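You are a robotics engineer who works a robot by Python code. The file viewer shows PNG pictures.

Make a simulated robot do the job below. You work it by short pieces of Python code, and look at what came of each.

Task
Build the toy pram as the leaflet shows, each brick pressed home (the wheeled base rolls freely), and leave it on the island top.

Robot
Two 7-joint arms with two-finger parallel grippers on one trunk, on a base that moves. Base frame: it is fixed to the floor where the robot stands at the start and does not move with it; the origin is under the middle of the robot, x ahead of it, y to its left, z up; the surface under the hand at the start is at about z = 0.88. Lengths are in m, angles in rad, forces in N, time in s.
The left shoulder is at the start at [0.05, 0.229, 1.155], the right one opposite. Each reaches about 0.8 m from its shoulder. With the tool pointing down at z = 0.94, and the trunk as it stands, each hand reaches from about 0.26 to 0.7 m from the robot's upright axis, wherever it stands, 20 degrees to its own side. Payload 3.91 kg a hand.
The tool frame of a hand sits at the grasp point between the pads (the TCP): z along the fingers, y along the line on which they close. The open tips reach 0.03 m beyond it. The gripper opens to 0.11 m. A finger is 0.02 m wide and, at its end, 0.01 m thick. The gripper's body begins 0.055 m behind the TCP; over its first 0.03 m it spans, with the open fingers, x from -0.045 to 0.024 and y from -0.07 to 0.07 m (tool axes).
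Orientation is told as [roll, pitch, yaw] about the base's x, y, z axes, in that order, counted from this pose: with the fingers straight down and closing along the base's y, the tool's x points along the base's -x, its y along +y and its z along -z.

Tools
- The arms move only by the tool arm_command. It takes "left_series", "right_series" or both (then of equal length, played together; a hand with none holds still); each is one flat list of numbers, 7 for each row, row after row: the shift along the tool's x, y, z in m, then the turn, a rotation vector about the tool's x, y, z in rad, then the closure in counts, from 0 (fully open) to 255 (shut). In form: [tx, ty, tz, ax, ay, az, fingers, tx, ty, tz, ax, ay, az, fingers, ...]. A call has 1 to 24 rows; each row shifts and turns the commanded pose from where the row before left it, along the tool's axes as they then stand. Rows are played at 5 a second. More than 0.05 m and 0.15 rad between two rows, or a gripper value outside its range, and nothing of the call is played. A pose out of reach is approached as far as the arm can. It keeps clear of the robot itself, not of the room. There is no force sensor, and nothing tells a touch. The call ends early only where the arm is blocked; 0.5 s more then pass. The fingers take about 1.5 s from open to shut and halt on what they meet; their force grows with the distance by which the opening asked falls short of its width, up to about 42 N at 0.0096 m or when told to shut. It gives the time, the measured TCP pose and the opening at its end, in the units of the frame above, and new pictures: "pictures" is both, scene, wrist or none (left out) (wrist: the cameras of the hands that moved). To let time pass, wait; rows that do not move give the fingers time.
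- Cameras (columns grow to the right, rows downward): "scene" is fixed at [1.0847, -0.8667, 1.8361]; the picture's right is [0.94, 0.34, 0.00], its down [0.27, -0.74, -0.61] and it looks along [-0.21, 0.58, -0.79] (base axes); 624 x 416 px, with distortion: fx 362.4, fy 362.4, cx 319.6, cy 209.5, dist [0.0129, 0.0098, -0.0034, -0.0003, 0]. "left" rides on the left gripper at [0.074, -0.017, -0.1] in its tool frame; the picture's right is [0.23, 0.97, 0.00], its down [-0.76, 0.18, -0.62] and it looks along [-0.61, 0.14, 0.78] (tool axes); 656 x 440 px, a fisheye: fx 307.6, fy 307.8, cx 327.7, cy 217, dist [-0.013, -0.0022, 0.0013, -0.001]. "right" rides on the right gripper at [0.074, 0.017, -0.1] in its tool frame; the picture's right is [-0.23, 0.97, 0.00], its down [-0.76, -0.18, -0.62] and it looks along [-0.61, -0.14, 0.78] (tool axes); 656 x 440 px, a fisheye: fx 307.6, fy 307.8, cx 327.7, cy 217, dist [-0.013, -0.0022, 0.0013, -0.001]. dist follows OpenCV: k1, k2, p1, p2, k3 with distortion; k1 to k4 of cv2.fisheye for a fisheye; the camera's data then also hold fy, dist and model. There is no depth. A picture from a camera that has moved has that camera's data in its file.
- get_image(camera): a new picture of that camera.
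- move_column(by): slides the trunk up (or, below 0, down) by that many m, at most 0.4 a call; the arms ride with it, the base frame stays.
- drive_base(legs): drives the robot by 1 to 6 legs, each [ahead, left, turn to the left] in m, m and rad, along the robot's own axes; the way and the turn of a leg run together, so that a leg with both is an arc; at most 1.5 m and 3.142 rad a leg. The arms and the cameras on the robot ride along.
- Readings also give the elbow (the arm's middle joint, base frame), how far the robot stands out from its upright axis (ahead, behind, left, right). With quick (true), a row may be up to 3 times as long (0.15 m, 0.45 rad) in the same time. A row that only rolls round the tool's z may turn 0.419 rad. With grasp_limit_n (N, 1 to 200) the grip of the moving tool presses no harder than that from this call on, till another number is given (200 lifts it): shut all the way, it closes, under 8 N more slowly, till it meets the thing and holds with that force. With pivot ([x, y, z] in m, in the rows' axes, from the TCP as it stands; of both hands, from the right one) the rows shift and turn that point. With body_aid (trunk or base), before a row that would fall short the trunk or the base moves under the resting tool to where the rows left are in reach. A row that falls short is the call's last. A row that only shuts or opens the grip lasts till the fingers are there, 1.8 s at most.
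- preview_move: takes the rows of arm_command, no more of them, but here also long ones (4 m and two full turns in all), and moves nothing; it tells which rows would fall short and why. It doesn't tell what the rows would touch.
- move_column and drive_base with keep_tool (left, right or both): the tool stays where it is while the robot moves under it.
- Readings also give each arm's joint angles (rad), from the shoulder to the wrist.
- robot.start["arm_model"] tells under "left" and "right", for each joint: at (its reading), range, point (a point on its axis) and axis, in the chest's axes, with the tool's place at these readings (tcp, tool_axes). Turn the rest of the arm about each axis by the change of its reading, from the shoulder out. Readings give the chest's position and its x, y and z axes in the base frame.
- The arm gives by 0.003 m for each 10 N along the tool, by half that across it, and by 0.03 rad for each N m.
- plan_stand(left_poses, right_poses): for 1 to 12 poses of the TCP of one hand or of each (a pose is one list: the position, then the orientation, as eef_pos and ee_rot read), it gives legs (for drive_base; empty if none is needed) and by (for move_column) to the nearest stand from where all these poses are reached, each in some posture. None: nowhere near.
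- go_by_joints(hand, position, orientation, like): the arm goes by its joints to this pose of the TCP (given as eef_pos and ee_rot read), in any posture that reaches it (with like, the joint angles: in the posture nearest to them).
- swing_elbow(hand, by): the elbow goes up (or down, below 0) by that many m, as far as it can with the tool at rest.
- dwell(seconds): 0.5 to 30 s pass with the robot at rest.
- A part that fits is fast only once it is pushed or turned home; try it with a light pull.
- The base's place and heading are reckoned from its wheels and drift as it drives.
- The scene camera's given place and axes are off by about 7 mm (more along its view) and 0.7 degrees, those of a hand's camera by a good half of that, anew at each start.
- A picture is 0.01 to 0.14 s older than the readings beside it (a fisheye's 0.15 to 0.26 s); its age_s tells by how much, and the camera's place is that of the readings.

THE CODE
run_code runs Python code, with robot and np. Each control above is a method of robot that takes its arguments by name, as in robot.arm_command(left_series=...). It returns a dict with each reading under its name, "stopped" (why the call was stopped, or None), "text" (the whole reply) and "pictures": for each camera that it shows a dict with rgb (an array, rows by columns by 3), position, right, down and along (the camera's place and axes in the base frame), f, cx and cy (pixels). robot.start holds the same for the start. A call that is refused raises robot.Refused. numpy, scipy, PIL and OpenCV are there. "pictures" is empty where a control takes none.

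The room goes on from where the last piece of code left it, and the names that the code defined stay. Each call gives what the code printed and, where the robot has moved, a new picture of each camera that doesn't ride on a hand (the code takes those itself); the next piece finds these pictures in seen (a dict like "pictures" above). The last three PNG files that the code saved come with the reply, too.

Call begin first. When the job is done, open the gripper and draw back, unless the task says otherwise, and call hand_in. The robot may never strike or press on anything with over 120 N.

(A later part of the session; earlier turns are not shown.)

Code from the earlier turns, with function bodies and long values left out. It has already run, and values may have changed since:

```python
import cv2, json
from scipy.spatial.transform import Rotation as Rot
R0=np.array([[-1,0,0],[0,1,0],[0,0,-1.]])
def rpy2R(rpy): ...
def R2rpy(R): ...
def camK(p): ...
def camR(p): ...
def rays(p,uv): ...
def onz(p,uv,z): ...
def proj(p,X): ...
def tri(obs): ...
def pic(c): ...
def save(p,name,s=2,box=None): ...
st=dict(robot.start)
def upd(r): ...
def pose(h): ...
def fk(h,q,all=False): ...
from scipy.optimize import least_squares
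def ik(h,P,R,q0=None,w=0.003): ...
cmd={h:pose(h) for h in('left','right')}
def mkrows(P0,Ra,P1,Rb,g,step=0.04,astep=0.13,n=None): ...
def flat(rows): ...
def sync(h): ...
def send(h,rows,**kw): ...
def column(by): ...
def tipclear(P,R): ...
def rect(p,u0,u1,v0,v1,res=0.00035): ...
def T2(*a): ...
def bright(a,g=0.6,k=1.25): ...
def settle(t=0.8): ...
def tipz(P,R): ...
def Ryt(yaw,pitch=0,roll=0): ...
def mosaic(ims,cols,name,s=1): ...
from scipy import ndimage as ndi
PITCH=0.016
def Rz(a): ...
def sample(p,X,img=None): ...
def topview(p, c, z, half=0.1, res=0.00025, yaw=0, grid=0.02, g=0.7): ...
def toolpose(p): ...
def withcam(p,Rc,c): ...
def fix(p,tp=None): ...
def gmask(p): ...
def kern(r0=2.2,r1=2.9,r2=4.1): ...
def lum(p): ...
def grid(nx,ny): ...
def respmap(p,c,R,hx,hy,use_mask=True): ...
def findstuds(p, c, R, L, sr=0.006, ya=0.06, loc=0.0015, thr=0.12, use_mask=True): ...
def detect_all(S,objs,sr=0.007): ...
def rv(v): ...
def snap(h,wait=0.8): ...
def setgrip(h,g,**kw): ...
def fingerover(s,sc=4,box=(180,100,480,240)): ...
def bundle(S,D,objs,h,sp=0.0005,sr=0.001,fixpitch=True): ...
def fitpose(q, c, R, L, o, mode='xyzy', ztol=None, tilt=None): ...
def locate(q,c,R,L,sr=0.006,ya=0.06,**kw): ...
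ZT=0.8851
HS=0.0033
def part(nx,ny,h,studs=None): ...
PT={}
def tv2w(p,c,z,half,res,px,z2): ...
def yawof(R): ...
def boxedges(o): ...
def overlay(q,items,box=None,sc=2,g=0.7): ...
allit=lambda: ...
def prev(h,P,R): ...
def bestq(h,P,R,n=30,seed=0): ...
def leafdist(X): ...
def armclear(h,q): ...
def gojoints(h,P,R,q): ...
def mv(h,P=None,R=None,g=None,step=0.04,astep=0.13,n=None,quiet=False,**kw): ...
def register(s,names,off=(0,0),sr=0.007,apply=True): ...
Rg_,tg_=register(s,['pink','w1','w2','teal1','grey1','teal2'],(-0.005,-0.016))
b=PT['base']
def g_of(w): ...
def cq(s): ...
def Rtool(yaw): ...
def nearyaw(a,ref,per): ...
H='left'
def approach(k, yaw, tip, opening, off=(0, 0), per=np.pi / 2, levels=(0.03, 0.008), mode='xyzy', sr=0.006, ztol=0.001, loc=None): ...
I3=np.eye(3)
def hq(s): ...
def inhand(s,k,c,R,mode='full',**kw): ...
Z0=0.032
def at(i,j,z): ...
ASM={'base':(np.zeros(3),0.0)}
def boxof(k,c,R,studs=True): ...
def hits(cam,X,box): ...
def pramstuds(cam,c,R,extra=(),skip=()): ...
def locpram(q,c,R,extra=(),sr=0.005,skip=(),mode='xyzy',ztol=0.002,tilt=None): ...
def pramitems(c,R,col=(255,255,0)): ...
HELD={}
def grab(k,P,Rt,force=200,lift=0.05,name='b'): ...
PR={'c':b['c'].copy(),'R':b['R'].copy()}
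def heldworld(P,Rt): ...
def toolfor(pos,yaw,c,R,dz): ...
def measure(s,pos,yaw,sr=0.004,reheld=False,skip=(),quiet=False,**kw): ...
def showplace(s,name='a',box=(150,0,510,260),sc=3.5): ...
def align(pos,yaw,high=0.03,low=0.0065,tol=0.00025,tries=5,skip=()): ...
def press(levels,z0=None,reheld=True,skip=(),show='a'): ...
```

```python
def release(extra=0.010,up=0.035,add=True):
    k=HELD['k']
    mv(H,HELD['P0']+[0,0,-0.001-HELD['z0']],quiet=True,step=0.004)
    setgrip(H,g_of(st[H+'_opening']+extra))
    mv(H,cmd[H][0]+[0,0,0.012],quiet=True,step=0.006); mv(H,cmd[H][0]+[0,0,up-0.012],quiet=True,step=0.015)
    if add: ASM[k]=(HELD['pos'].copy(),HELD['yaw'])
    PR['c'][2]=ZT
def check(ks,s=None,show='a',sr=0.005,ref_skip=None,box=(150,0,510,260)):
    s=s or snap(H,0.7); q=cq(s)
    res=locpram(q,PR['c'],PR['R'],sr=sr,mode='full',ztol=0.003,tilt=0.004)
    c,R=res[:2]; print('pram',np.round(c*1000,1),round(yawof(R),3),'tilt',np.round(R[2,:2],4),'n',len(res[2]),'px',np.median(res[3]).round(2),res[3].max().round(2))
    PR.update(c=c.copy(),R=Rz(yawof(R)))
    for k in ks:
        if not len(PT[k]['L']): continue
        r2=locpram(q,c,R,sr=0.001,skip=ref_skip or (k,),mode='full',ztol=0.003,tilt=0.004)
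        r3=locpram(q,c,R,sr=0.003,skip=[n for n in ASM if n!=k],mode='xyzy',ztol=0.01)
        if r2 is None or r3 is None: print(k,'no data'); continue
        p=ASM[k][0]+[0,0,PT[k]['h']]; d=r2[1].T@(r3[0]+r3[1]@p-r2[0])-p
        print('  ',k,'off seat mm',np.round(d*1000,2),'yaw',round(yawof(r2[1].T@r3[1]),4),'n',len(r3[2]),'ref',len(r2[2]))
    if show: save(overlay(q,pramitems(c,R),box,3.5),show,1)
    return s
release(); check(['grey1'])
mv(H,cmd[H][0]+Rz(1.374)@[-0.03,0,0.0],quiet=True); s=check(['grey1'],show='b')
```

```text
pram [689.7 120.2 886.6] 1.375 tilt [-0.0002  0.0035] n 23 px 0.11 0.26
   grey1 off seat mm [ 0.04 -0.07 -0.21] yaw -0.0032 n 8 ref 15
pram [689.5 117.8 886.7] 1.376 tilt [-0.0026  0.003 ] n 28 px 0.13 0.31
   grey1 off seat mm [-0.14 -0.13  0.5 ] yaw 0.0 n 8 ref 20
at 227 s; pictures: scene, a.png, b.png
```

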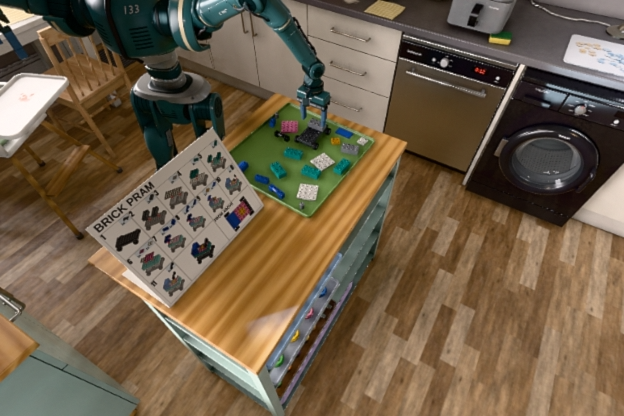

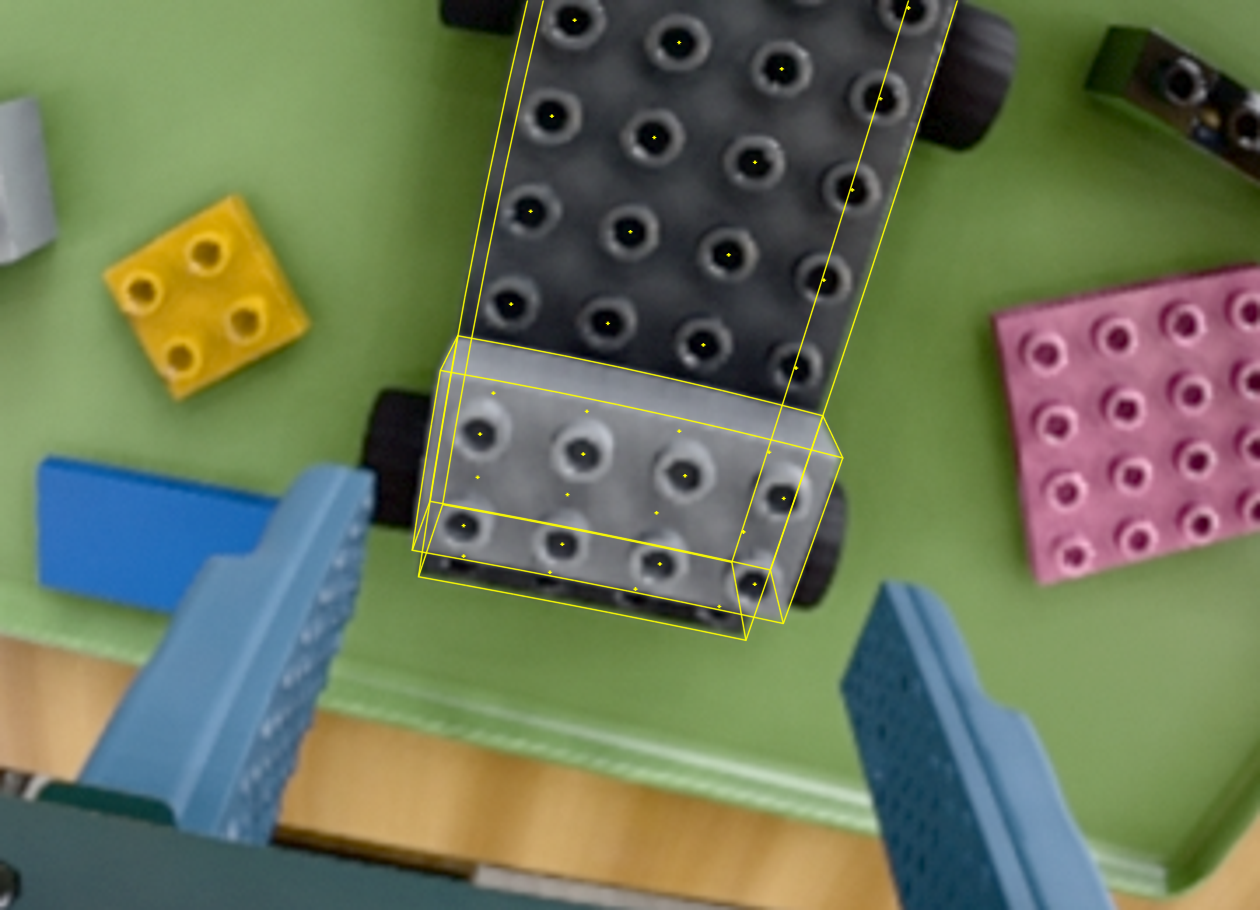

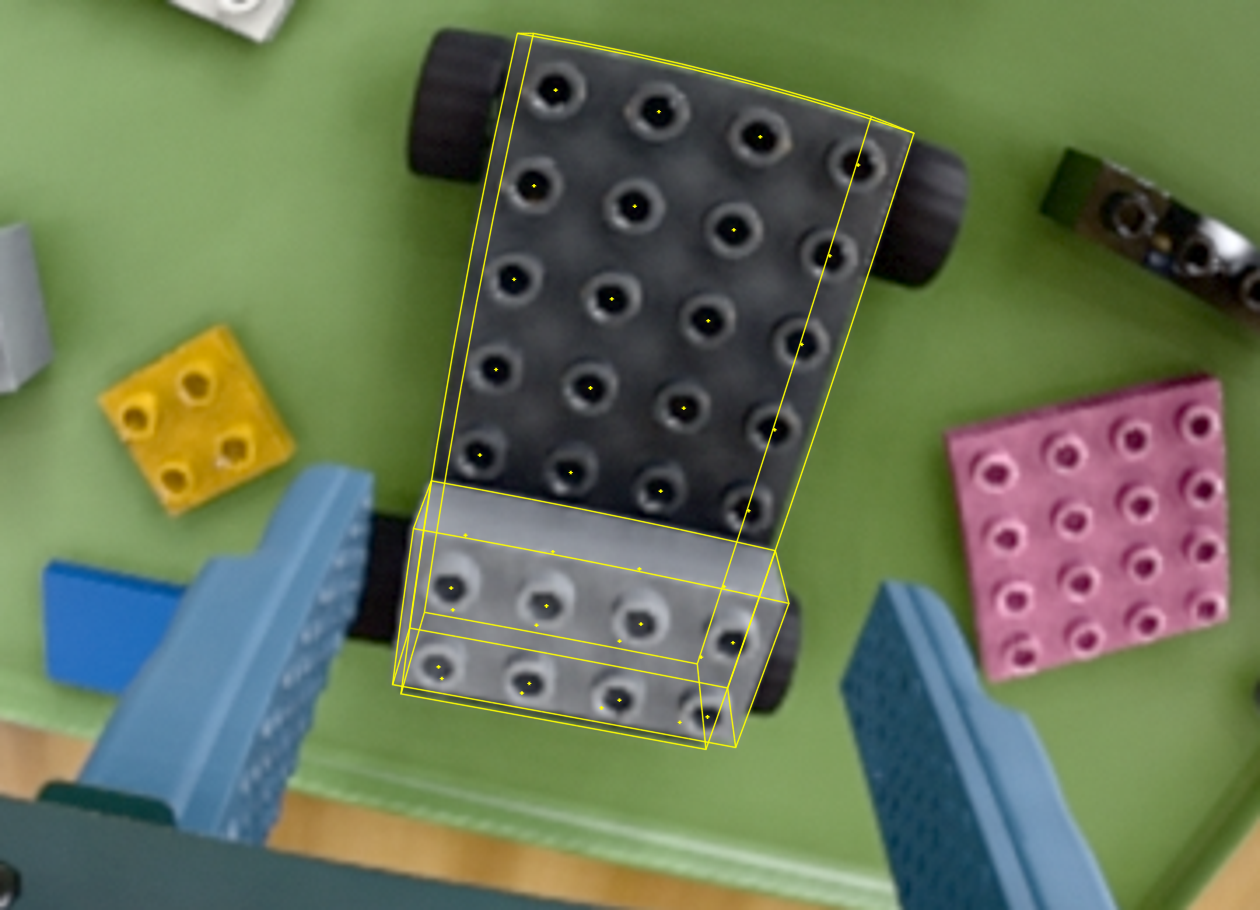

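```python
def travel(xy,yaw,z=None,g=None):
    P0=cmd[H][0]; z=max(P0[2],ZT+max(p[2]+PT[k]['h'] for k,(p,y) in ASM.items())+0.075) if z is None else z
    if z>P0[2]+0.002: mv(H,np.r_[P0[:2],z],quiet=True,step=0.025)
    y0=yawof(cmd[H][1]@R0.T); y0=nearyaw(y0,YAW[0],2*np.pi)
    n=max(1,int(np.ceil(abs(yaw-y0)/2.0)))
    for i in range(1,n+1):
        mv(H,np.r_[P0[:2]+(np.array(xy[:2])-P0[:2])*i/n,z],Rtool(y0+(yaw-y0)*i/n),g=g,quiet=True,step=0.03)
    YAW[0]=yaw
YAW=[1.374]
o=PT['grey2']; print(o['c'],yawof(o['R']))
travel(o['c']-[0.03,0,0],0.04,g=g_of(0.044)); print(st['left_joint angles'])
P,Rt=approach('grey2',0.04,0.007,0.044); print(st['left_joint angles'])
s=grab('grey2',P,Rt)
```

```text
[0.8447 0.096  0.8851] 0.04021916766614838
[-0.763, 2.185, -1.206, 1.302, -2.534, -0.855, -0.311]
grey2 dz 0.045 corr mm [-1.6  1.   1.2] yaw 0.004 n 8 px 0.17
grey2 dz 0.008 corr mm [-0.1 -1.4 -0.6] yaw 0.007 n 8 px 0.21
[-1.058, 1.955, -0.852, 1.005, -2.644, -0.831, -0.194]
opening 0.0303
in hand grey2 [  2.58  -0.07 -36.44] rot [ 0.0014 -0.0224 -0.0027] 5 0.09
in hand grey2 [  1.37  -0.25 -35.25] rot [ 0.     -0.     -0.0046] 5 0.13
opening 0.0303 expected [  0.   0. -37.]
at 239 s; pictures: scene, a.png, b.png
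```

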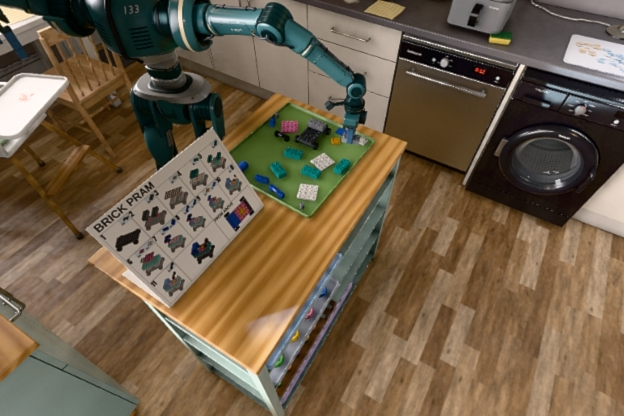

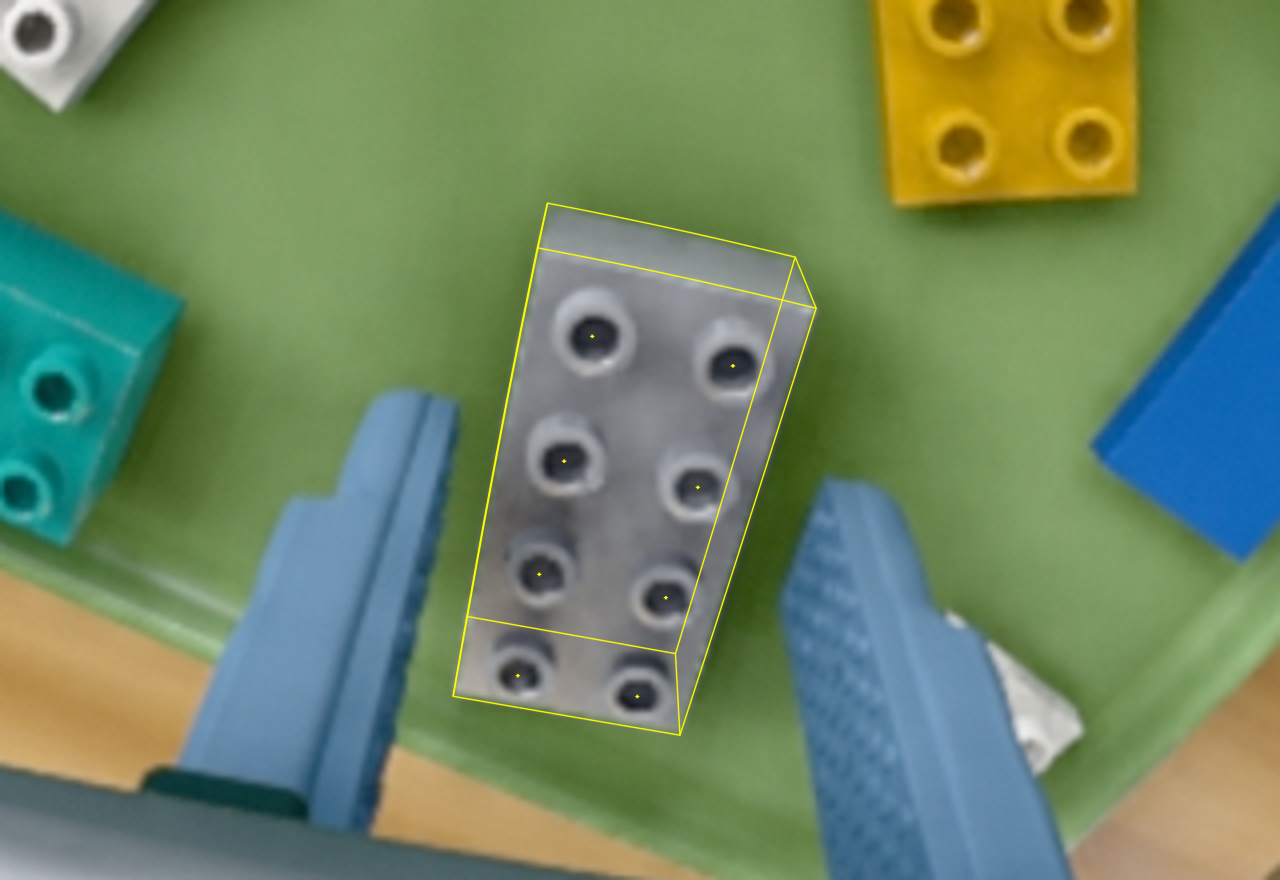

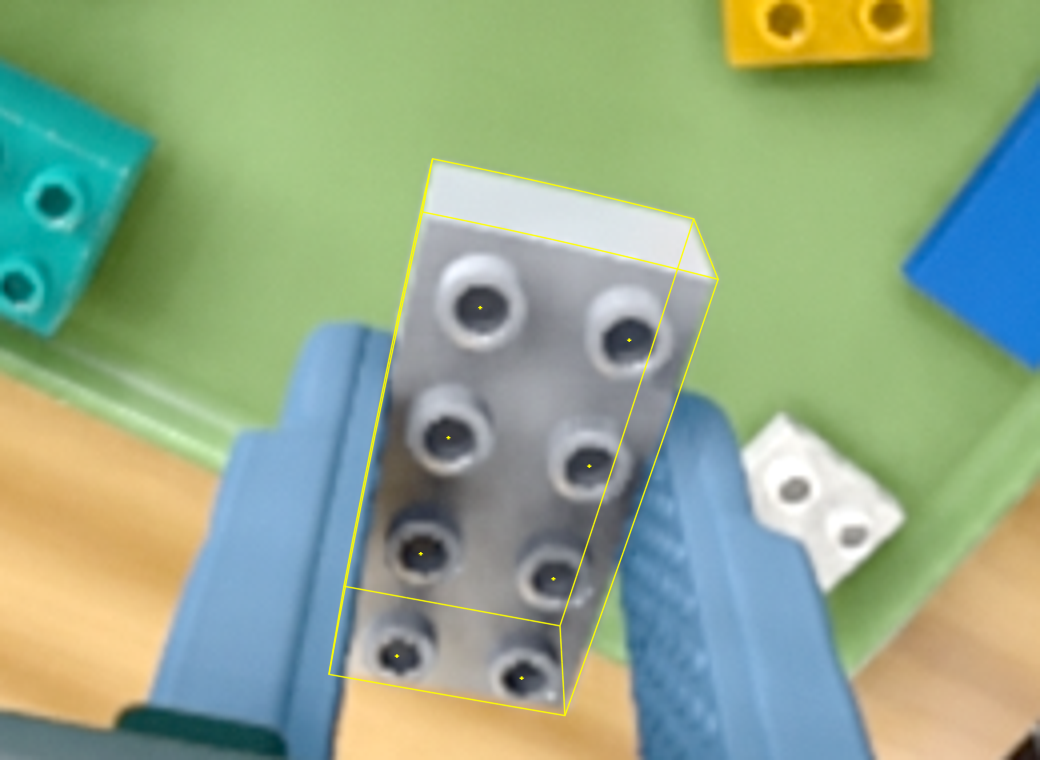

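```python
def hq(s):
    q=fix(s,(np.zeros(3),R0)); m=np.ones((440,656),np.uint8); m[250:]=0; q['mask']=m; return q
inhand(s,'grey2',HELD['c'],HELD['R'],'full',sr=0.002)
res=inhand(s,'grey2',HELD['c'],HELD['R'],'xyzy',sr=0.002); HELD.update(c=res[0],R=res[1])
travel(PR['c']+PR['R']@at(2,2,0),-0.197); print(st['left_joint angles'],st['left_elbow'])
s=align(at(2,2,Z0),-np.pi/2,tol=0.0005)
```

```text
in hand grey2 [  2.5   -0.08 -36.34] rot [ 0.0004 -0.0216  0.0022] 8 0.15
in hand grey2 [  1.26  -0.28 -35.09] rot [-0.     -0.      0.0045] 8 0.28
[-0.513, 2.421, -1.243, 1.939, -2.482, -0.468, -0.698] [0.5459, 0.0224, 1.4586]
err i,j,z mm [-3.59 -0.4  30.74] yaw 0.0039 n 12 px 0.17 pram [690.  121.4 885.9] 1.372 slip [ 0.09 -0.02 -0.03] n 8
err i,j,z mm [-0.06 -0.66 15.59] yaw 0.0036 n 9 px 0.14 pram [689.4 121.6 884.8] 1.368 
err i,j,z mm [1.11 0.1  6.31] yaw -0.0057 n 8 px 0.15 pram [689.1 120.5 885. ] 1.374 
err i,j,z mm [ 0.7  -0.71  5.36] yaw 0.0036 n 8 px 0.16 pram [688.4 119.9 886.2] 1.37 
err i,j,z mm [-0.43  0.76  5.87] yaw 0.0023 n 9 px 0.15 pram [689.3 120.2 886.8] 1.368 
err i,j,z mm [-0.21  0.06  7.15] yaw -0.0068 n 9 px 0.25 pram [689.2 120.4 886.1] 1.375 
err i,j,z mm [ 0.38 -0.85  5.82] yaw 0.0026 n 9 px 0.16 pram [688.4 120.2 886.8] 1.372 
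[-0.569, 2.267, -1.161, 1.887, -2.412, -0.358, -0.777]
at 257 s; pictures: scene, a.png
```

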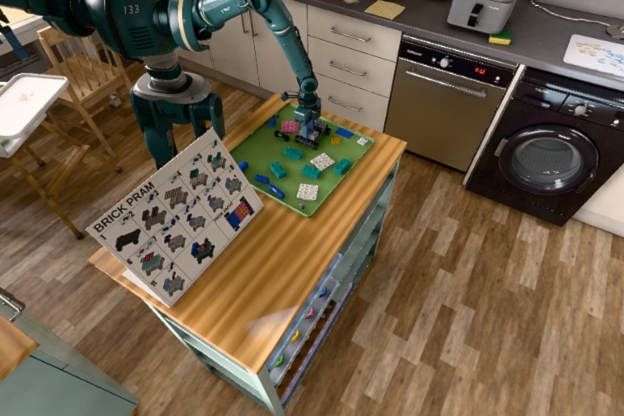

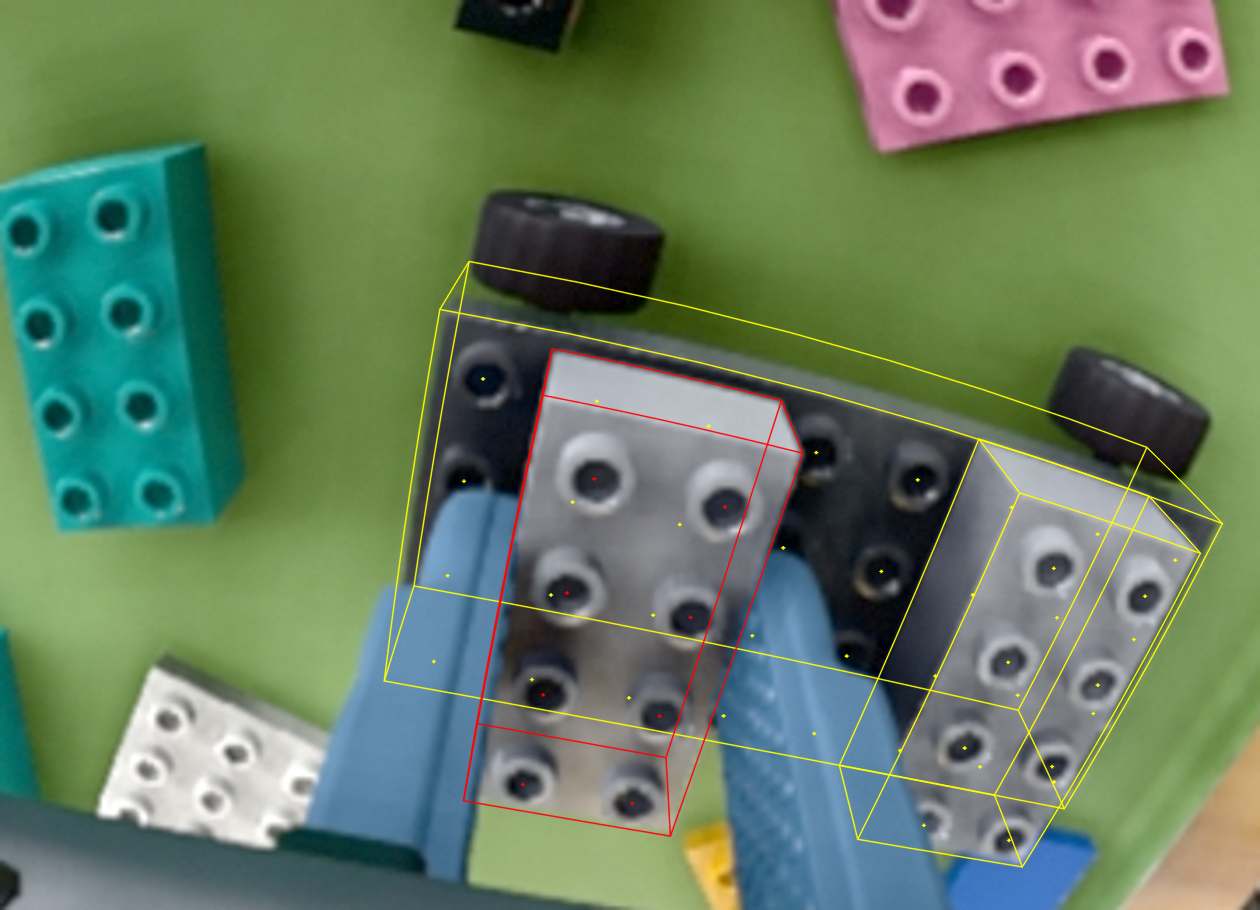

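```python
def modeledges(k):
    o=PT[k];a=o['nx']*PITCH/2-0.0001;b=o['ny']*PITCH/2-0.0001;h=o['h'];E=[]
    C=[(-a,-b),(a,-b),(a,b),(-a,b)];N=[(0,-1,0),(1,0,0),(0,1,0),(-1,0,0)];up=(0,0,1)
    if k=='slope':
        lip=0.0034;ns=np.array([0,-(h-lip),b]);ns=ns/np.linalg.norm(ns)
        E+=[((-a,0,h),(a,0,h),up,ns),((-a,b,h),(a,b,h),up,N[2]),((-a,b,0),(a,b,0),N[2],N[2]),((-a,-b,0),(a,-b,0),N[0],N[0])]
        for sg in(-1,1):
            n=(sg,0,0);E+=[((sg*a,0,h),(sg*a,b,h),up,n),((sg*a,0,h),(sg*a,-b,lip),ns,n),((sg*a,-b,0),(sg*a,b,0),n,n),((sg*a,b,0),(sg*a,b,h),n,N[2])]
        return E
    for i in range(4):
        p,q=np.array(C[i]),np.array(C[(i+1)%4]); E+=[((*p,h),(*q,h),up,N[i]),((*p,0),(*p,h),N[i],N[i-1])]
        if 'arch' in k and i in(0,2):
            E+=[((*p,0),(*(p+(q-p)*.24),0),N[i],N[i]),((*(p+(q-p)*.76),0),(*q,0),N[i],N[i])]
        else: E+=[((*p,0),(*q,0),N[i],N[i])]
    return E
def edgepts(k,cam,c,R,boxes=()):
    o=PT[k];cl=R.T@(cam-c);X=[];T=[]
    if k in('r1','r2'):
        r=0.0079;az=np.arctan2(cl[1],cl[0]);da=np.arccos(r/np.hypot(cl[0],cl[1]))
        for t in np.linspace(-1.2,1.2,13): X.append((r*np.cos(az+t),r*np.sin(az+t),0));T.append((-np.sin(az+t),np.cos(az+t),0))
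        for t in np.linspace(-np.pi,np.pi,30): X.append((r*np.cos(az+t),r*np.sin(az+t),o['h']));T.append((-np.sin(az+t),np.cos(az+t),0))
        for t in(-da,da):
            for z in np.linspace(.002,.017,6): X.append((r*np.cos(az+t),r*np.sin(az+t),z));T.append((0,0,1))
    else:
        for p,q,n1,n2 in modeledges(k):
            p,q=np.array(p,float),np.array(q,float);v=cl-(p+q)/2;v/=np.linalg.norm(v);f1,f2=v@np.array(n1),v@np.array(n2)
            if max(f1,f2)<0.1 or 0<min(f1,f2)<0.1: continue
            l=np.linalg.norm(q-p)
            for t in np.arange(0.002,l-0.0015,0.0015): X.append(p+(q-p)*t/l);T.append((q-p)/l)
    X=np.array(X);T=np.array(T,float);ok=np.ones(len(X),bool)
    for Ls in o['L']:
        for z in(o['h'],o['h']+HS/2,o['h']+HS):
            t=(z-X[:,2])/(cl[2]-X[:,2]);Y=X+(cl-X)*t[:,None]; ok&=np.hypot(*(Y[:,:2]-Ls[:2]).T)>0.0058
    for bx in boxes: ok&=~hits(cam,X@R.T+c,bx)
    return X[ok],T[ok]
def findedges(q,c,R,X,T,w=3.0,thr=5):
    u=proj(q,X@R.T+c);t=proj(q,(X+T*1e-4)@R.T+c)-u;t/=np.linalg.norm(t,axis=1)[:,None];n=np.c_[-t[:,1],t[:,0]]
    ks=np.arange(-w-2,w+2.01,0.25);img=q['rgb'].astype(np.float32);pr=0
    for j in(-1.5,-0.5,0.5,1.5):
        G=(u[:,None]+n[:,None]*ks[None,:,None]+t[:,None]*j).astype(np.float32); pr=pr+cv2.remap(img,G[...,0],G[...,1],cv2.INTER_CUBIC,borderMode=cv2.BORDER_REPLICATE)/4
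    g=np.linalg.norm(ndi.gaussian_filter1d(pr,2.5,axis=1,order=1),axis=2)*4
    out=[]
    for i in range(len(X)):
        if not(2<u[i,0]<654 and 2<u[i,1]<438) or not gmask(q)[int(u[i,1]),int(u[i,0])]: continue
        gi=g[i]*np.exp(-(ks/(w*1.2))**2); j=8+gi[8:-8].argmax()
        while 8<j<len(ks)-9 and max(g[i,j-1],g[i,j+1])>g[i,j]: j+=1 if g[i,j+1]>g[i,j-1] else -1
        if j<=8 or j>=len(ks)-9 or g[i,j]<thr: continue
        d=ks[j]+0.25*(g[i,j-1]-g[i,j+1])/(2*(g[i,j-1]-2*g[i,j]+g[i,j+1]))
        out.append((i,*(u[i]+n[i]*d),*n[i],g[i,j]))
    return np.array(out).reshape(-1,6)
def fingerboxes(op,P=np.zeros(3),Rh=I3):
    return [(P,Rh,np.array([-.0112,min(sg*(op/2-.0005),sg*(op/2+.018)),-.0312]),np.array([.0112,max(sg*(op/2-.0005),sg*(op/2+.018)),.06])) for sg in(-1,1)]
def fitfull(q,k,c,R,boxes=(),tilt=0.006,ztol=0.002,ws=(3,2,1.5),studs=True,yawtol=1.0,sr=0.002,draw=None,box=(220,70,440,240)):
    o=PT[k];c0,R0_=np.array(c,float),R.copy();c=c0.copy();x=np.zeros(6);n=R[:,2]
    for it,w in enumerate(ws):
        X,T=edgepts(k,q['position'],c,R,boxes);E=findedges(q,c,R,X,T,w);Xe=X[E[:,0].astype(int)]
        S=findstuds(q,c,R,o['L'],sr=sr if it==0 else 0.0005,ya=0) if studs and len(o['L']) else np.zeros((0,4));Xs=o['L'][S[:,0].astype(int)]
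        def res(x):
            cc,RR=c0+x[:3],rv(x[3:])@R0_
            return ((proj(q,Xe@RR.T+cc)-E[:,1:3])*E[:,3:5]).sum(1),(proj(q,Xs@RR.T+cc)-S[:,1:3]).ravel() if len(S) else np.zeros(0)
        def f(x):
            a,b_=res(x); r=np.r_[a/0.35,b_/0.2]; r=np.sign(r)*np.sqrt(1.5**2*np.log1p((r/1.5)**2))
            return np.r_[r,x[:3]@n/ztol,x[3:]@R0_[:,0]/tilt,x[3:]@R0_[:,1]/tilt,x[3:]@n/(1e-5 if k in('r1','r2') else yawtol)]
        x=least_squares(f,x,x_scale=0.001).x;c,R=c0+x[:3],rv(x[3:])@R0_
    a,b_=res(x)
    if draw:
        sc=5;im=overlay(q,[(o,c,R,(255,255,0))],box,sc)
        for e_,r_ in zip(E,a):
            u=(e_[1:3]+.5-box[:2])*sc;cv2.circle(im,(int(u[0]),int(u[1])),2,(0,255,0) if abs(r_)<0.6 else (255,0,0),-1)
        save(im,draw,1)
    return c,R,dict(ne=len(E),ns=len(S),e=round(float(np.median(abs(a))),2),s=round(float(np.median(abs(b_))),2) if len(b_) else 0)
for kw in(dict(tilt=1),dict(tilt=1,studs=False),dict(tilt=1e-5,studs=False),dict(tilt=1e-5),dict(tilt=0.006)):
    c_,R_,inf=fitfull(hq(s),'grey2',HELD['c'],HELD['R'],fingerboxes(s['open']),draw='a',**kw); print(kw,np.round(c_*1000,2),Rot.from_matrix(R_).as_rotvec(),inf)
```

```text
{'tilt': 1} [  1.68   0.03 -36.1 ] [0.0036 0.0153 0.0064] {'ne': 81, 'ns': 8, 'e': 0.13, 's': 0.35}
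{'tilt': 1, 'studs': False} [  1.8    0.29 -36.42] [0.013  0.0155 0.0086] {'ne': 104, 'ns': 0, 'e': 0.11, 's': 0}
{'tilt': 1e-05, 'studs': False} [  2.32   0.28 -37.05] [0.     0.     0.0045] {'ne': 83, 'ns': 0, 'e': 0.3, 's': 0}
{'tilt': 1e-05} [  1.95  -0.03 -36.08] [0.     0.     0.0028] {'ne': 83, 'ns': 8, 'e': 0.35, 's': 0.23}
{'tilt': 0.006} [  1.72   0.01 -36.12] [0.0019 0.0134 0.0057] {'ne': 81, 'ns': 8, 'e': 0.15, 's': 0.32}
at 257 s; pictures: a.png
```

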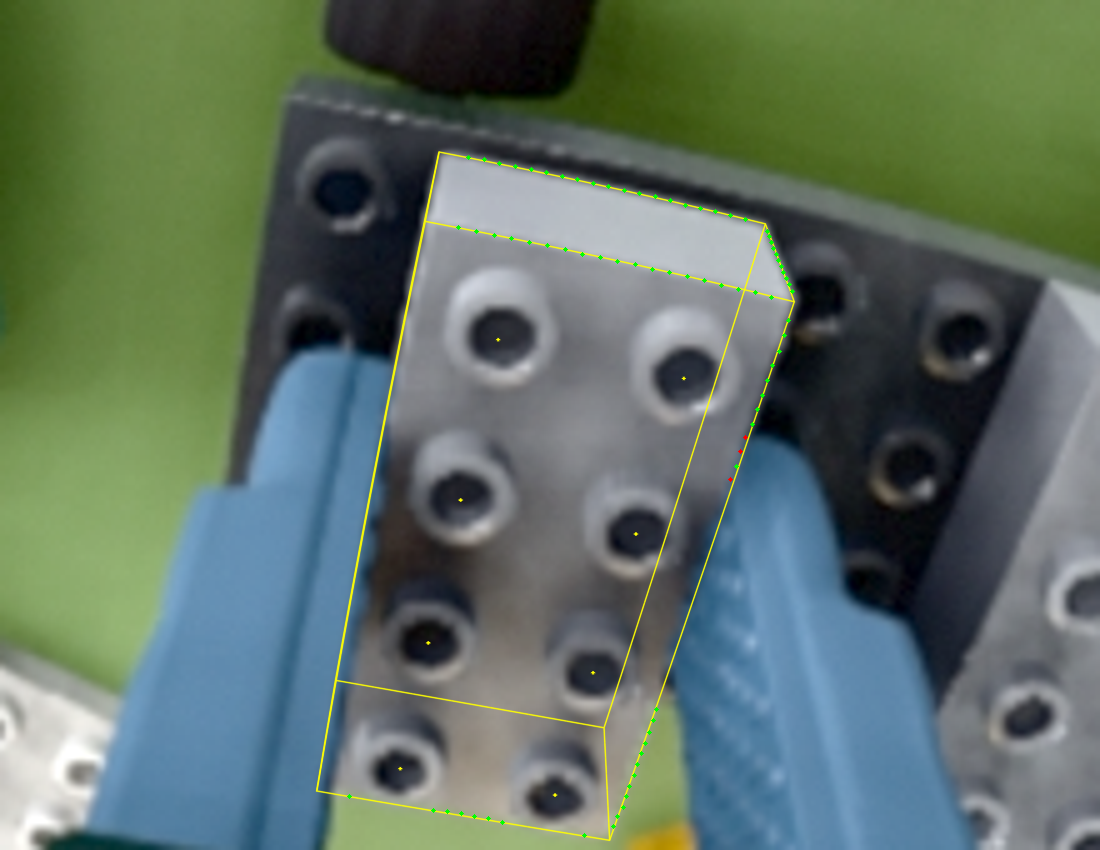

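```python
c_,R_,inf=fitfull(hq(s),'grey2',HELD['c'],HELD['R'],fingerboxes(s['open']),tilt=1e-5); HELD.update(c=c_,R=Rz(yawof(R_)))
def fine(pos,yaw,low=0.0065,tol=0.00045,tries=7,skip=(),ytol=0.008):
    hist=[(PR['c'].copy(),yawof(PR['R']))]
    for t in range(tries):
        w=np.array([0.6 if i==0 else 1 for i in range(len(hist))]);w/=w.sum()
        c=sum(wi*h_[0] for wi,h_ in zip(w,hist)); R=Rz(sum(wi*nearyaw(h_[1],hist[0][1],2*np.pi) for wi,h_ in zip(w,hist)))
        mv(H,*toolfor(pos,yaw,c,R,low+0.007),quiet=True,step=0.007)
        mv(H,*toolfor(pos,yaw,c,R,low),quiet=True,step=0.002); s=snap(H,0.7); e,ey=measure(s,pos,yaw,0.003,skip=skip)
        hist.append((PR['c'].copy(),yawof(PR['R'])))
        if np.linalg.norm(e[:2])<tol and abs(ey)<ytol: break
    else: print('NOT within tolerance')
    HELD.update(pos=pos,yaw=yaw,e=e,ok=np.linalg.norm(e[:2])<tol*1.5); return s
def align(pos,yaw,high=0.03,low=0.0065,skip=(),**kw):
    P,Rt=toolfor(pos,yaw,PR['c'],PR['R'],high+0.015)
    P0=cmd[H][0]
    if P0[2]<P[2]-0.002 and np.linalg.norm((P0-P)[:2])>0.01: mv(H,np.r_[P0[:2],P[2]],quiet=True,step=0.025)
    mv(H,P,Rt,quiet=True,step=0.03)
    mv(H,*toolfor(pos,yaw,PR['c'],PR['R'],high),quiet=True,step=0.008); s=snap(H,0.7); measure(s,pos,yaw,0.006,reheld=True,skip=skip)
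    mv(H,*toolfor(pos,yaw,PR['c'],PR['R'],low+0.008),quiet=True,step=0.006); s=snap(H,0.7); measure(s,pos,yaw,skip=skip)
    s=fine(pos,yaw,low,skip=skip,**kw); showplace(s); print(st[H+'_joint angles'])
    return s
s=fine(at(2,2,Z0),-np.pi/2)
if HELD['ok']: s=press([3.5,2,0.5,-1,-3],z0=HELD['e'][2])
```

```text
err i,j,z mm [0.39 0.39 5.26] yaw 0.0043 n 8 px 0.09 pram [688.8 119.7 888.1] 1.368 
err i,j,z mm [0.15 1.36 6.15] yaw -0.0024 n 8 px 0.15 pram [689.9 119.5 887.9] 1.372 
err i,j,z mm [-0.51  0.08  6.96] yaw -0.0026 n 9 px 0.09 pram [689.2 120.3 887.3] 1.373 
err i,j,z mm [-0.23 -0.52  6.48] yaw -0.0037 n 9 px 0.15 pram [688.6 120.2 887.6] 1.375 
err i,j,z mm [0.6  1.03 4.8 ] yaw -0.0021 n 8 px 0.15 pram [689.9 119.2 889.3] 1.374 
err i,j,z mm [ 0.13 -0.04  4.97] yaw -0.0026 n 9 px 0.18 pram [689.  119.7 889.4] 1.375 
cmd 3.5: err i,j,z mm [ 0.19 -0.14  4.91] yaw -0.0031 n 9 px 0.13 pram [688.9 119.7 888. ] 1.375 slip [-0.7  -0.24  1.13] n 8
cmd 2: err i,j,z mm [ 0.37 -0.46  3.09] yaw 0.0042 n 8 px 0.18 pram [688.8 119.5 888.3] 1.368 slip [-0.69 -0.23  1.11] n 8
cmd 0.5: err i,j,z mm [ 0.35 -0.41  2.76] yaw 0.003 n 8 px 0.16 pram [688.8 119.5 887.2] 1.369 slip [-0.67 -0.23  1.08] n 8
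cmd -1: err i,j,z mm [ 0.35 -0.41  2.64] yaw 0.003 n 8 px 0.15 pram [688.8 119.5 885.8] 1.369 slip [-0.7  -0.23  1.12] n 8
cmd -3: err i,j,z mm [ 0.38 -0.46  2.27] yaw 0.0031 n 8 px 0.12 pram [688.7 119.5 884.2] 1.369 slip [-0.68 -0.23  1.09] n 8
at 278 s; pictures: scene, a.png
```

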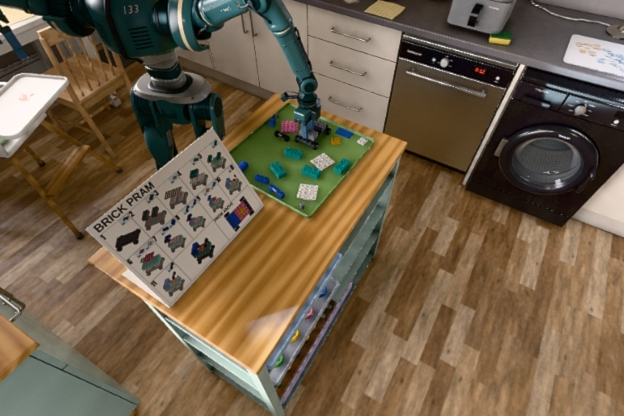

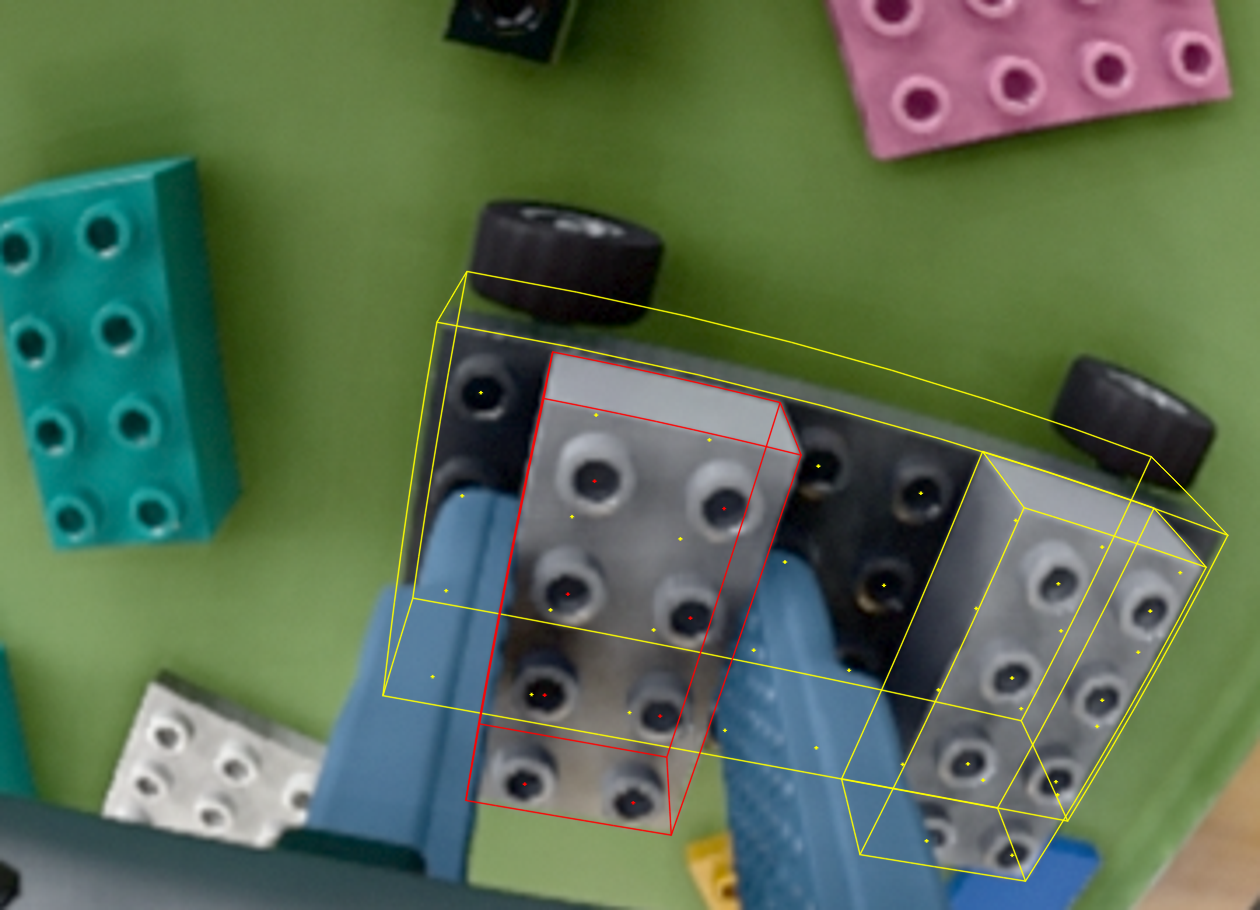

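```python
s=press([-6,-8,-10,-12,-14],show=None)
def zcheck(q,c,R,k,ref=None):
    # height of part k over its seat, with its sideways place taken as fixed by the studs
    r2=locpram(q,c,R,sr=0.001,skip=ref or (k,),mode='full',ztol=0.003,tilt=0.003)
    if r2 is None: return None
    c,R=r2[:2]; L=pramstuds(q['position'],c,R,(),[n for n in ASM if n!=k])
    if not len(L): return None
    o=findstuds(q,c,R,L,sr=0.0025,ya=0)
    if not len(o): return None
    X=L[o[:,0].astype(int)]
    r=least_squares(lambda z:(proj(q,(X+[0,0,z[0]])@R.T+c)-o[:,1:3]).ravel(),[0.0],x_scale=1e-3,loss='soft_l1',f_scale=0.3)
    return round(r.x[0]*1000,2),len(o),len(r2[2]),round(float(np.median(abs(r.fun))),2)
def check(ks,s=None,show='a',sr=0.005,ref=None,box=(150,0,510,260)):
    s=s or snap(H,0.7); q=cq(s)
    res=locpram(q,PR['c'],PR['R'],sr=sr,mode='full',ztol=0.003,tilt=0.004)
    c,R=res[:2]; print('pram',np.round(c*1000,1),round(yawof(R),3),'tilt',np.round(R[2,:2],4),'n',len(res[2]),'px',np.median(res[3]).round(2),res[3].max().round(2),'| read-cmd',np.round((s['tool'][0]-s['cmd'][0])*1000,1))
    PR.update(c=c.copy(),R=Rz(yawof(R)))
    for k in ks:
        if len(PT[k]['L']): print('  ',k,'gap mm, n, nref, px',zcheck(q,c,R,k,ref))
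    if show: save(overlay(q,pramitems(c,R),box,3.5),show,1)
    return s
release(); s=check(['grey2','grey1']); print(st['chest position'])
```

```text
cmd -6: err i,j,z mm [ 0.37 -0.48  2.1 ] yaw 0.0034 n 9 px 0.12 pram [688.7 119.5 881.3] 1.369 slip [-0.67 -0.22  1.07] n 8
cmd -8: err i,j,z mm [ 0.39 -0.51 -0.35] yaw 0.004 n 8 px 0.19 pram [688.7 119.5 881.8] 1.368 slip [-0.64 -0.22  1.02] n 8
cmd -10: err i,j,z mm [ 0.38 -0.46 -0.71] yaw 0.0037 n 8 px 0.1 pram [688.8 119.5 880.1] 1.369 slip [-0.65 -0.22  1.05] n 8
cmd -12: err i,j,z mm [ 0.36 -0.51 -0.79] yaw 0.0032 n 8 px 0.11 pram [688.7 119.6 878.2] 1.369 slip [-0.63 -0.22  1.02] n 8
cmd -14: err i,j,z mm [ 0.36 -0.5  -0.84] yaw 0.0028 n 8 px 0.09 pram [688.7 119.6 876.3] 1.37 slip [-0.55 -0.21  0.92] n 8
pram [689.7 121.2 886.9] 1.368 tilt [-0.0026 -0.0004] n 17 px 0.16 0.35 | read-cmd [-1.4 -1.1 -1.6]
   grey2 gap mm, n, nref, px (np.float64(0.15), 8, 9, 0.07)
   grey1 gap mm, n, nref, px (np.float64(-0.0), 4, 12, 0.09)
[0.0782, 0.1168, 1.2726]
at 288 s; pictures: scene, a.png
```

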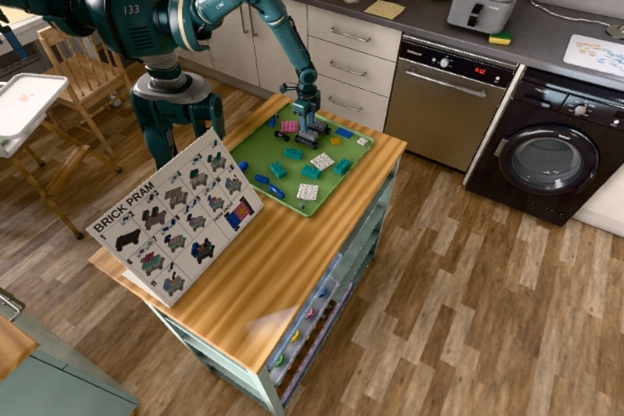

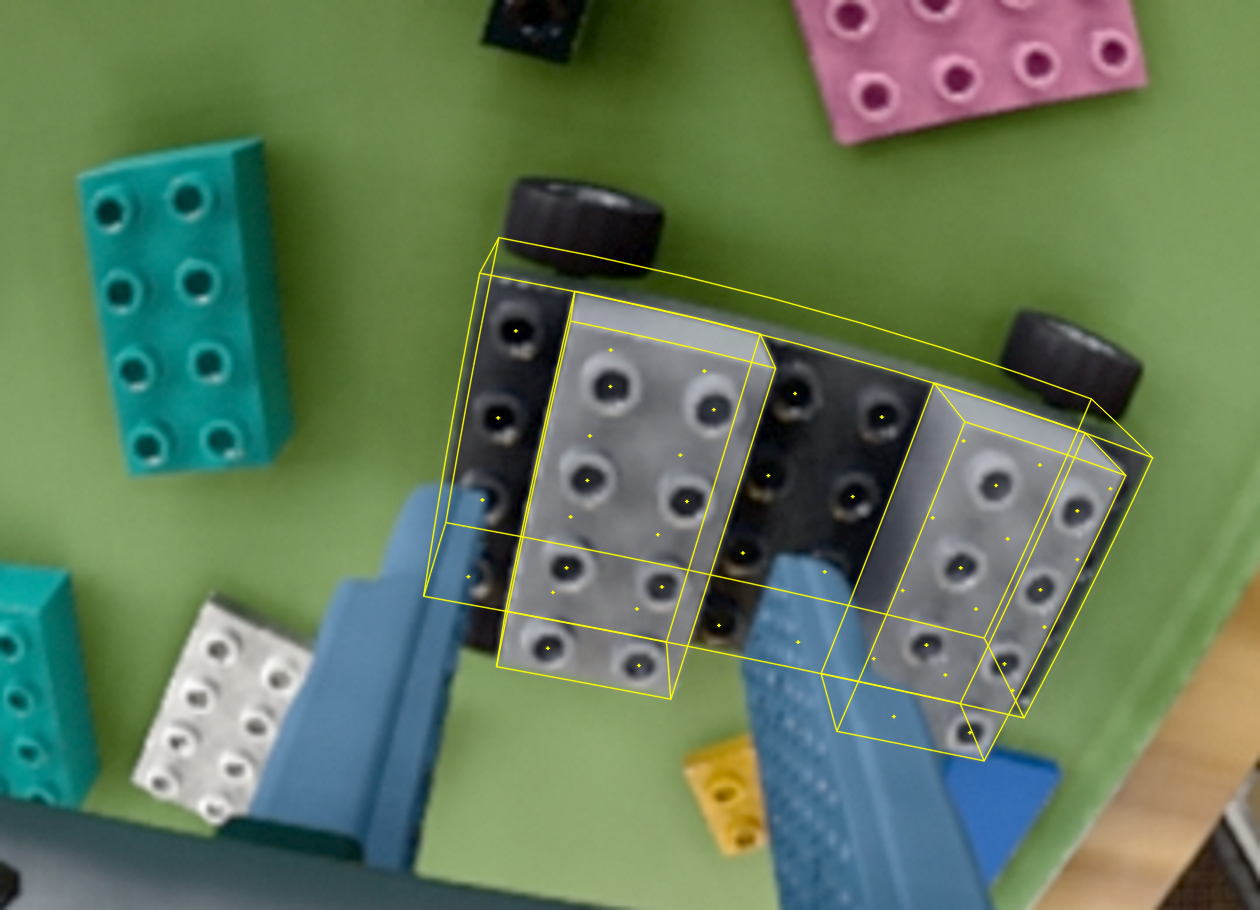

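```python
TRAY=dict(R=Rg_@Rz(-0.245),t=tg_.copy(),lo=np.array([0.4315,-0.023]),hi=np.array([0.8355,0.418]))
def rimdist(X):
    l=((X-TRAY['t'])@TRAY['R'])[:,:2]; return np.minimum((l-TRAY['lo']).min(1),(TRAY['hi']-l).min(1))-0.009
def boxdist(X,c,R,hx,hy):
    l=abs(((X-c)@R)[:,:2])-[hx,hy]; return np.linalg.norm(np.maximum(l,0),axis=1)+np.minimum(l.max(1),0)
def clearance(k,yaw,op,c=None):
    c=PT[k]['c'] if c is None else c; out={}
    X=np.array([(x,sg*(op/2+y),0) for sg in(-1,1) for x in np.linspace(-.0105,.0105,5) for y in(0,.006,.012)])@Rz(yaw).T+c
    out['rim']=rimdist(X).min()
    for n,o in PT.items():
        if n==k or n in ASM: continue
        out[n]=boxdist(X,o['c'],o['R'],o['nx']*.008,o['ny']*.008).min()
    out['pram']=boxdist(X,PR['c'],PR['R'],.064,.048).min()
    n=min(out,key=out.get); return n,round(out[n]*1000,1)
for k,o in PT.items():
    if k in ASM: continue
    y=yawof(o['R']); print(k,np.round(o['c'][:2],3),'across(y) yaw %.2f'%y,clearance(k,y,o['ny']*.016+.008),'| along(x) yaw %.2f'%(y+np.pi/2),clearance(k,y+np.pi/2,o['nx']*.016+.008))
```

```text
teal1 [0.654 0.003] across(y) yaw 0.03 ('pram', np.float64(25.5)) | along(x) yaw 1.60 ('w1', np.float64(21.1))
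teal2 [ 0.632 -0.093] across(y) yaw -0.67 ('b13b', np.float64(20.7)) | along(x) yaw 0.90 ('b13b', np.float64(40.5))
teal3 [ 0.746 -0.064] across(y) yaw -0.15 ('w1', np.float64(4.1)) | along(x) yaw 1.42 ('w1', np.float64(20.2))
teal4 [ 0.843 -0.001] across(y) yaw 1.27 ('rim', np.float64(-23.8)) | along(x) yaw 2.84 ('rim', np.float64(-3.7))
pink [0.581 0.146] across(y) yaw 0.36 ('karch', np.float64(12.3)) | along(x) yaw 1.93 ('b12', np.float64(12.5))
w1 [0.767 0.005] across(y) yaw -0.55 ('teal3', np.float64(6.7)) | along(x) yaw 1.02 ('teal4', np.float64(9.0))
w2 [ 0.763 -0.15 ] across(y) yaw 0.15 ('r2', np.float64(9.4)) | along(x) yaw 1.72 ('rim', np.float64(-2.5))
w22 [0.877 0.16 ] across(y) yaw -0.33 ('rim', np.float64(-10.0)) | along(x) yaw 1.24 ('rim', np.float64(-14.8))
yellow [0.779 0.127] across(y) yaw 0.41 ('tile', np.float64(9.6)) | along(x) yaw 1.98 ('pram', np.float64(6.0))
tile [0.797 0.182] across(y) yaw -0.23 ('rim', np.float64(-9.3)) | along(x) yaw 1.34 ('pram', np.float64(7.7))
b12 [0.512 0.14 ] across(y) yaw 1.65 ('rim', np.float64(-5.2)) | along(x) yaw 3.22 ('rim', np.float64(0.2))
b13a [ 0.455 -0.126] across(y) yaw 0.95 ('rim', np.float64(-5.2)) | along(x) yaw 2.52 ('rim', np.float64(-28.1))
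b13b [ 0.596 -0.152] across(y) yaw -0.05 ('rim', np.float64(-0.4)) | along(x) yaw 1.53 ('barch', np.float64(3.4))
barch [ 0.664 -0.186] across(y) yaw -0.43 ('rim', np.float64(-15.5)) | along(x) yaw 1.14 ('rim', np.float64(-8.3))
karch [0.576 0.08 ] across(y) yaw -0.30 ('pink', np.float64(3.0)) | along(x) yaw 1.27 ('pram', np.float64(5.7))
slope [ 0.498 -0.131] across(y) yaw -1.78 ('b13a', np.float64(-3.1)) | along(x) yaw -0.21 ('rim', np.float64(-28.8))
r1 [0.511 0.187] across(y) yaw -0.02 ('rim', np.float64(-8.6)) | along(x) yaw 1.55 ('rim', np.float64(-18.4))
r2 [ 0.767 -0.217] across(y) yaw -0.02 ('rim', np.float64(-17.7)) | along(x) yaw 1.55 ('rim', np.float64(-7.9))
at 288 s; pictures: none, as the robot has not moved
```

```python
RV=[]
for xy,yaw in[((0.80,0.16),0.0),((0.84,0.10),1.3),((0.80,-0.02),1.3),((0.74,-0.15),1.3),((0.70,-0.14),-0.25),((0.58,-0.10),-0.25)]:
    travel(xy,yaw,z=0.99,g=0); q_=st['left_joint angles']; print(xy,np.round(q_,2),armclear(H,q_)); RV.append(snap(H))
def rimlines(q,z,ins,im,box,sc,col):
    lo=TRAY['lo']+ins;hi=TRAY['hi']-ins;C=np.array([lo,(hi[0],lo[1]),hi,(lo[0],hi[1]),lo])
    for i in range(4):
        X=np.c_[C[i]+np.linspace(0,1,60)[:,None]*(C[i+1]-C[i]),np.zeros(60)]@TRAY['R'].T+TRAY['t'];X[:,2]=z
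        for u in((proj(q,X)+.5-box[:2])*sc)[(X-q['position'])@q['along']>0.02]: cv2.circle(im,(int(u[0]),int(u[1])),1,col,-1)
def rimshow(s,box=(60,0,600,260),sc=2.4):
    q=fix(s);im=overlay(q,[],box,sc);rimlines(q,TRAY.get('z',0.90),0,im,box,sc,(255,0,0));rimlines(q,ZT,TRAY.get('w',0.009),im,box,sc,(0,0,255));return im
mosaic([rimshow(s) for s in RV[:2]],1,'a');mosaic([rimshow(s) for s in RV[2:4]],1,'b');mosaic([rimshow(s) for s in RV[4:]],1,'c')
```

```text
(0.8, 0.16) [-0.7   2.09 -1.32  1.36 -2.44 -0.79 -0.54] (0.28, 0.95)
(0.84, 0.1) [-0.99  2.11 -1.12  1.12 -2.4  -0.94  0.93] (0.25, 0.951)
(0.8, -0.02) [-1.05  2.35 -0.93  1.28 -2.43 -0.84  1.14] (0.219, 0.951)
(0.74, -0.15) [-1.08  2.57 -0.69  1.32 -2.59 -0.78  1.51] (0.114, 0.951)
(0.7, -0.14) [-0.89  2.52 -0.61  1.53 -2.88 -0.6   0.12] (0.075, 0.953)
['left hand out of reach, approached as far as the arm can: row 2 (row 2: joint 2, 5 at its end (1 is at the shoulder); short by 0.01 m and 0.017 rad)']
Traceback (most recent call last):
  File "code52", line 4, in <module>
    travel(xy,yaw,z=0.99,g=0); q_=st['left_joint angles']; print(xy,np.round(q_,2),armclear(H,q_)); RV.append(snap(H))
    ~~~~~~^^^^^^^^^^^^^^^^^^^
  File "code46", line 8, in travel
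    mv(H,np.r_[P0[:2]+(np.array(xy[:2])-P0[:2])*i/n,z],Rtool(y0+(yaw-y0)*i/n),g=g,quiet=True,step=0.03)
    ~~^^^^^^^^^^^^^^^^^^^^^^^^^^^^^^^^^^^^^^^^^^^^^^^^^^^^^^^^^^^^^^^^^^^^^^^^^^^^^^^^^^^^^^^^^^^^^^^^^
  File "code34", line 11, in mv
    print([l for l in r['text'].split('\n') if 'reach' in l or 'short' in l]); sync(h); raise RuntimeError('fell short')
                                                                                        ^^^^^^^^^^^^^^^^^^^^^^^^^^^^^^^^
RuntimeError: fell short
at 303 s; pictures: scene
```

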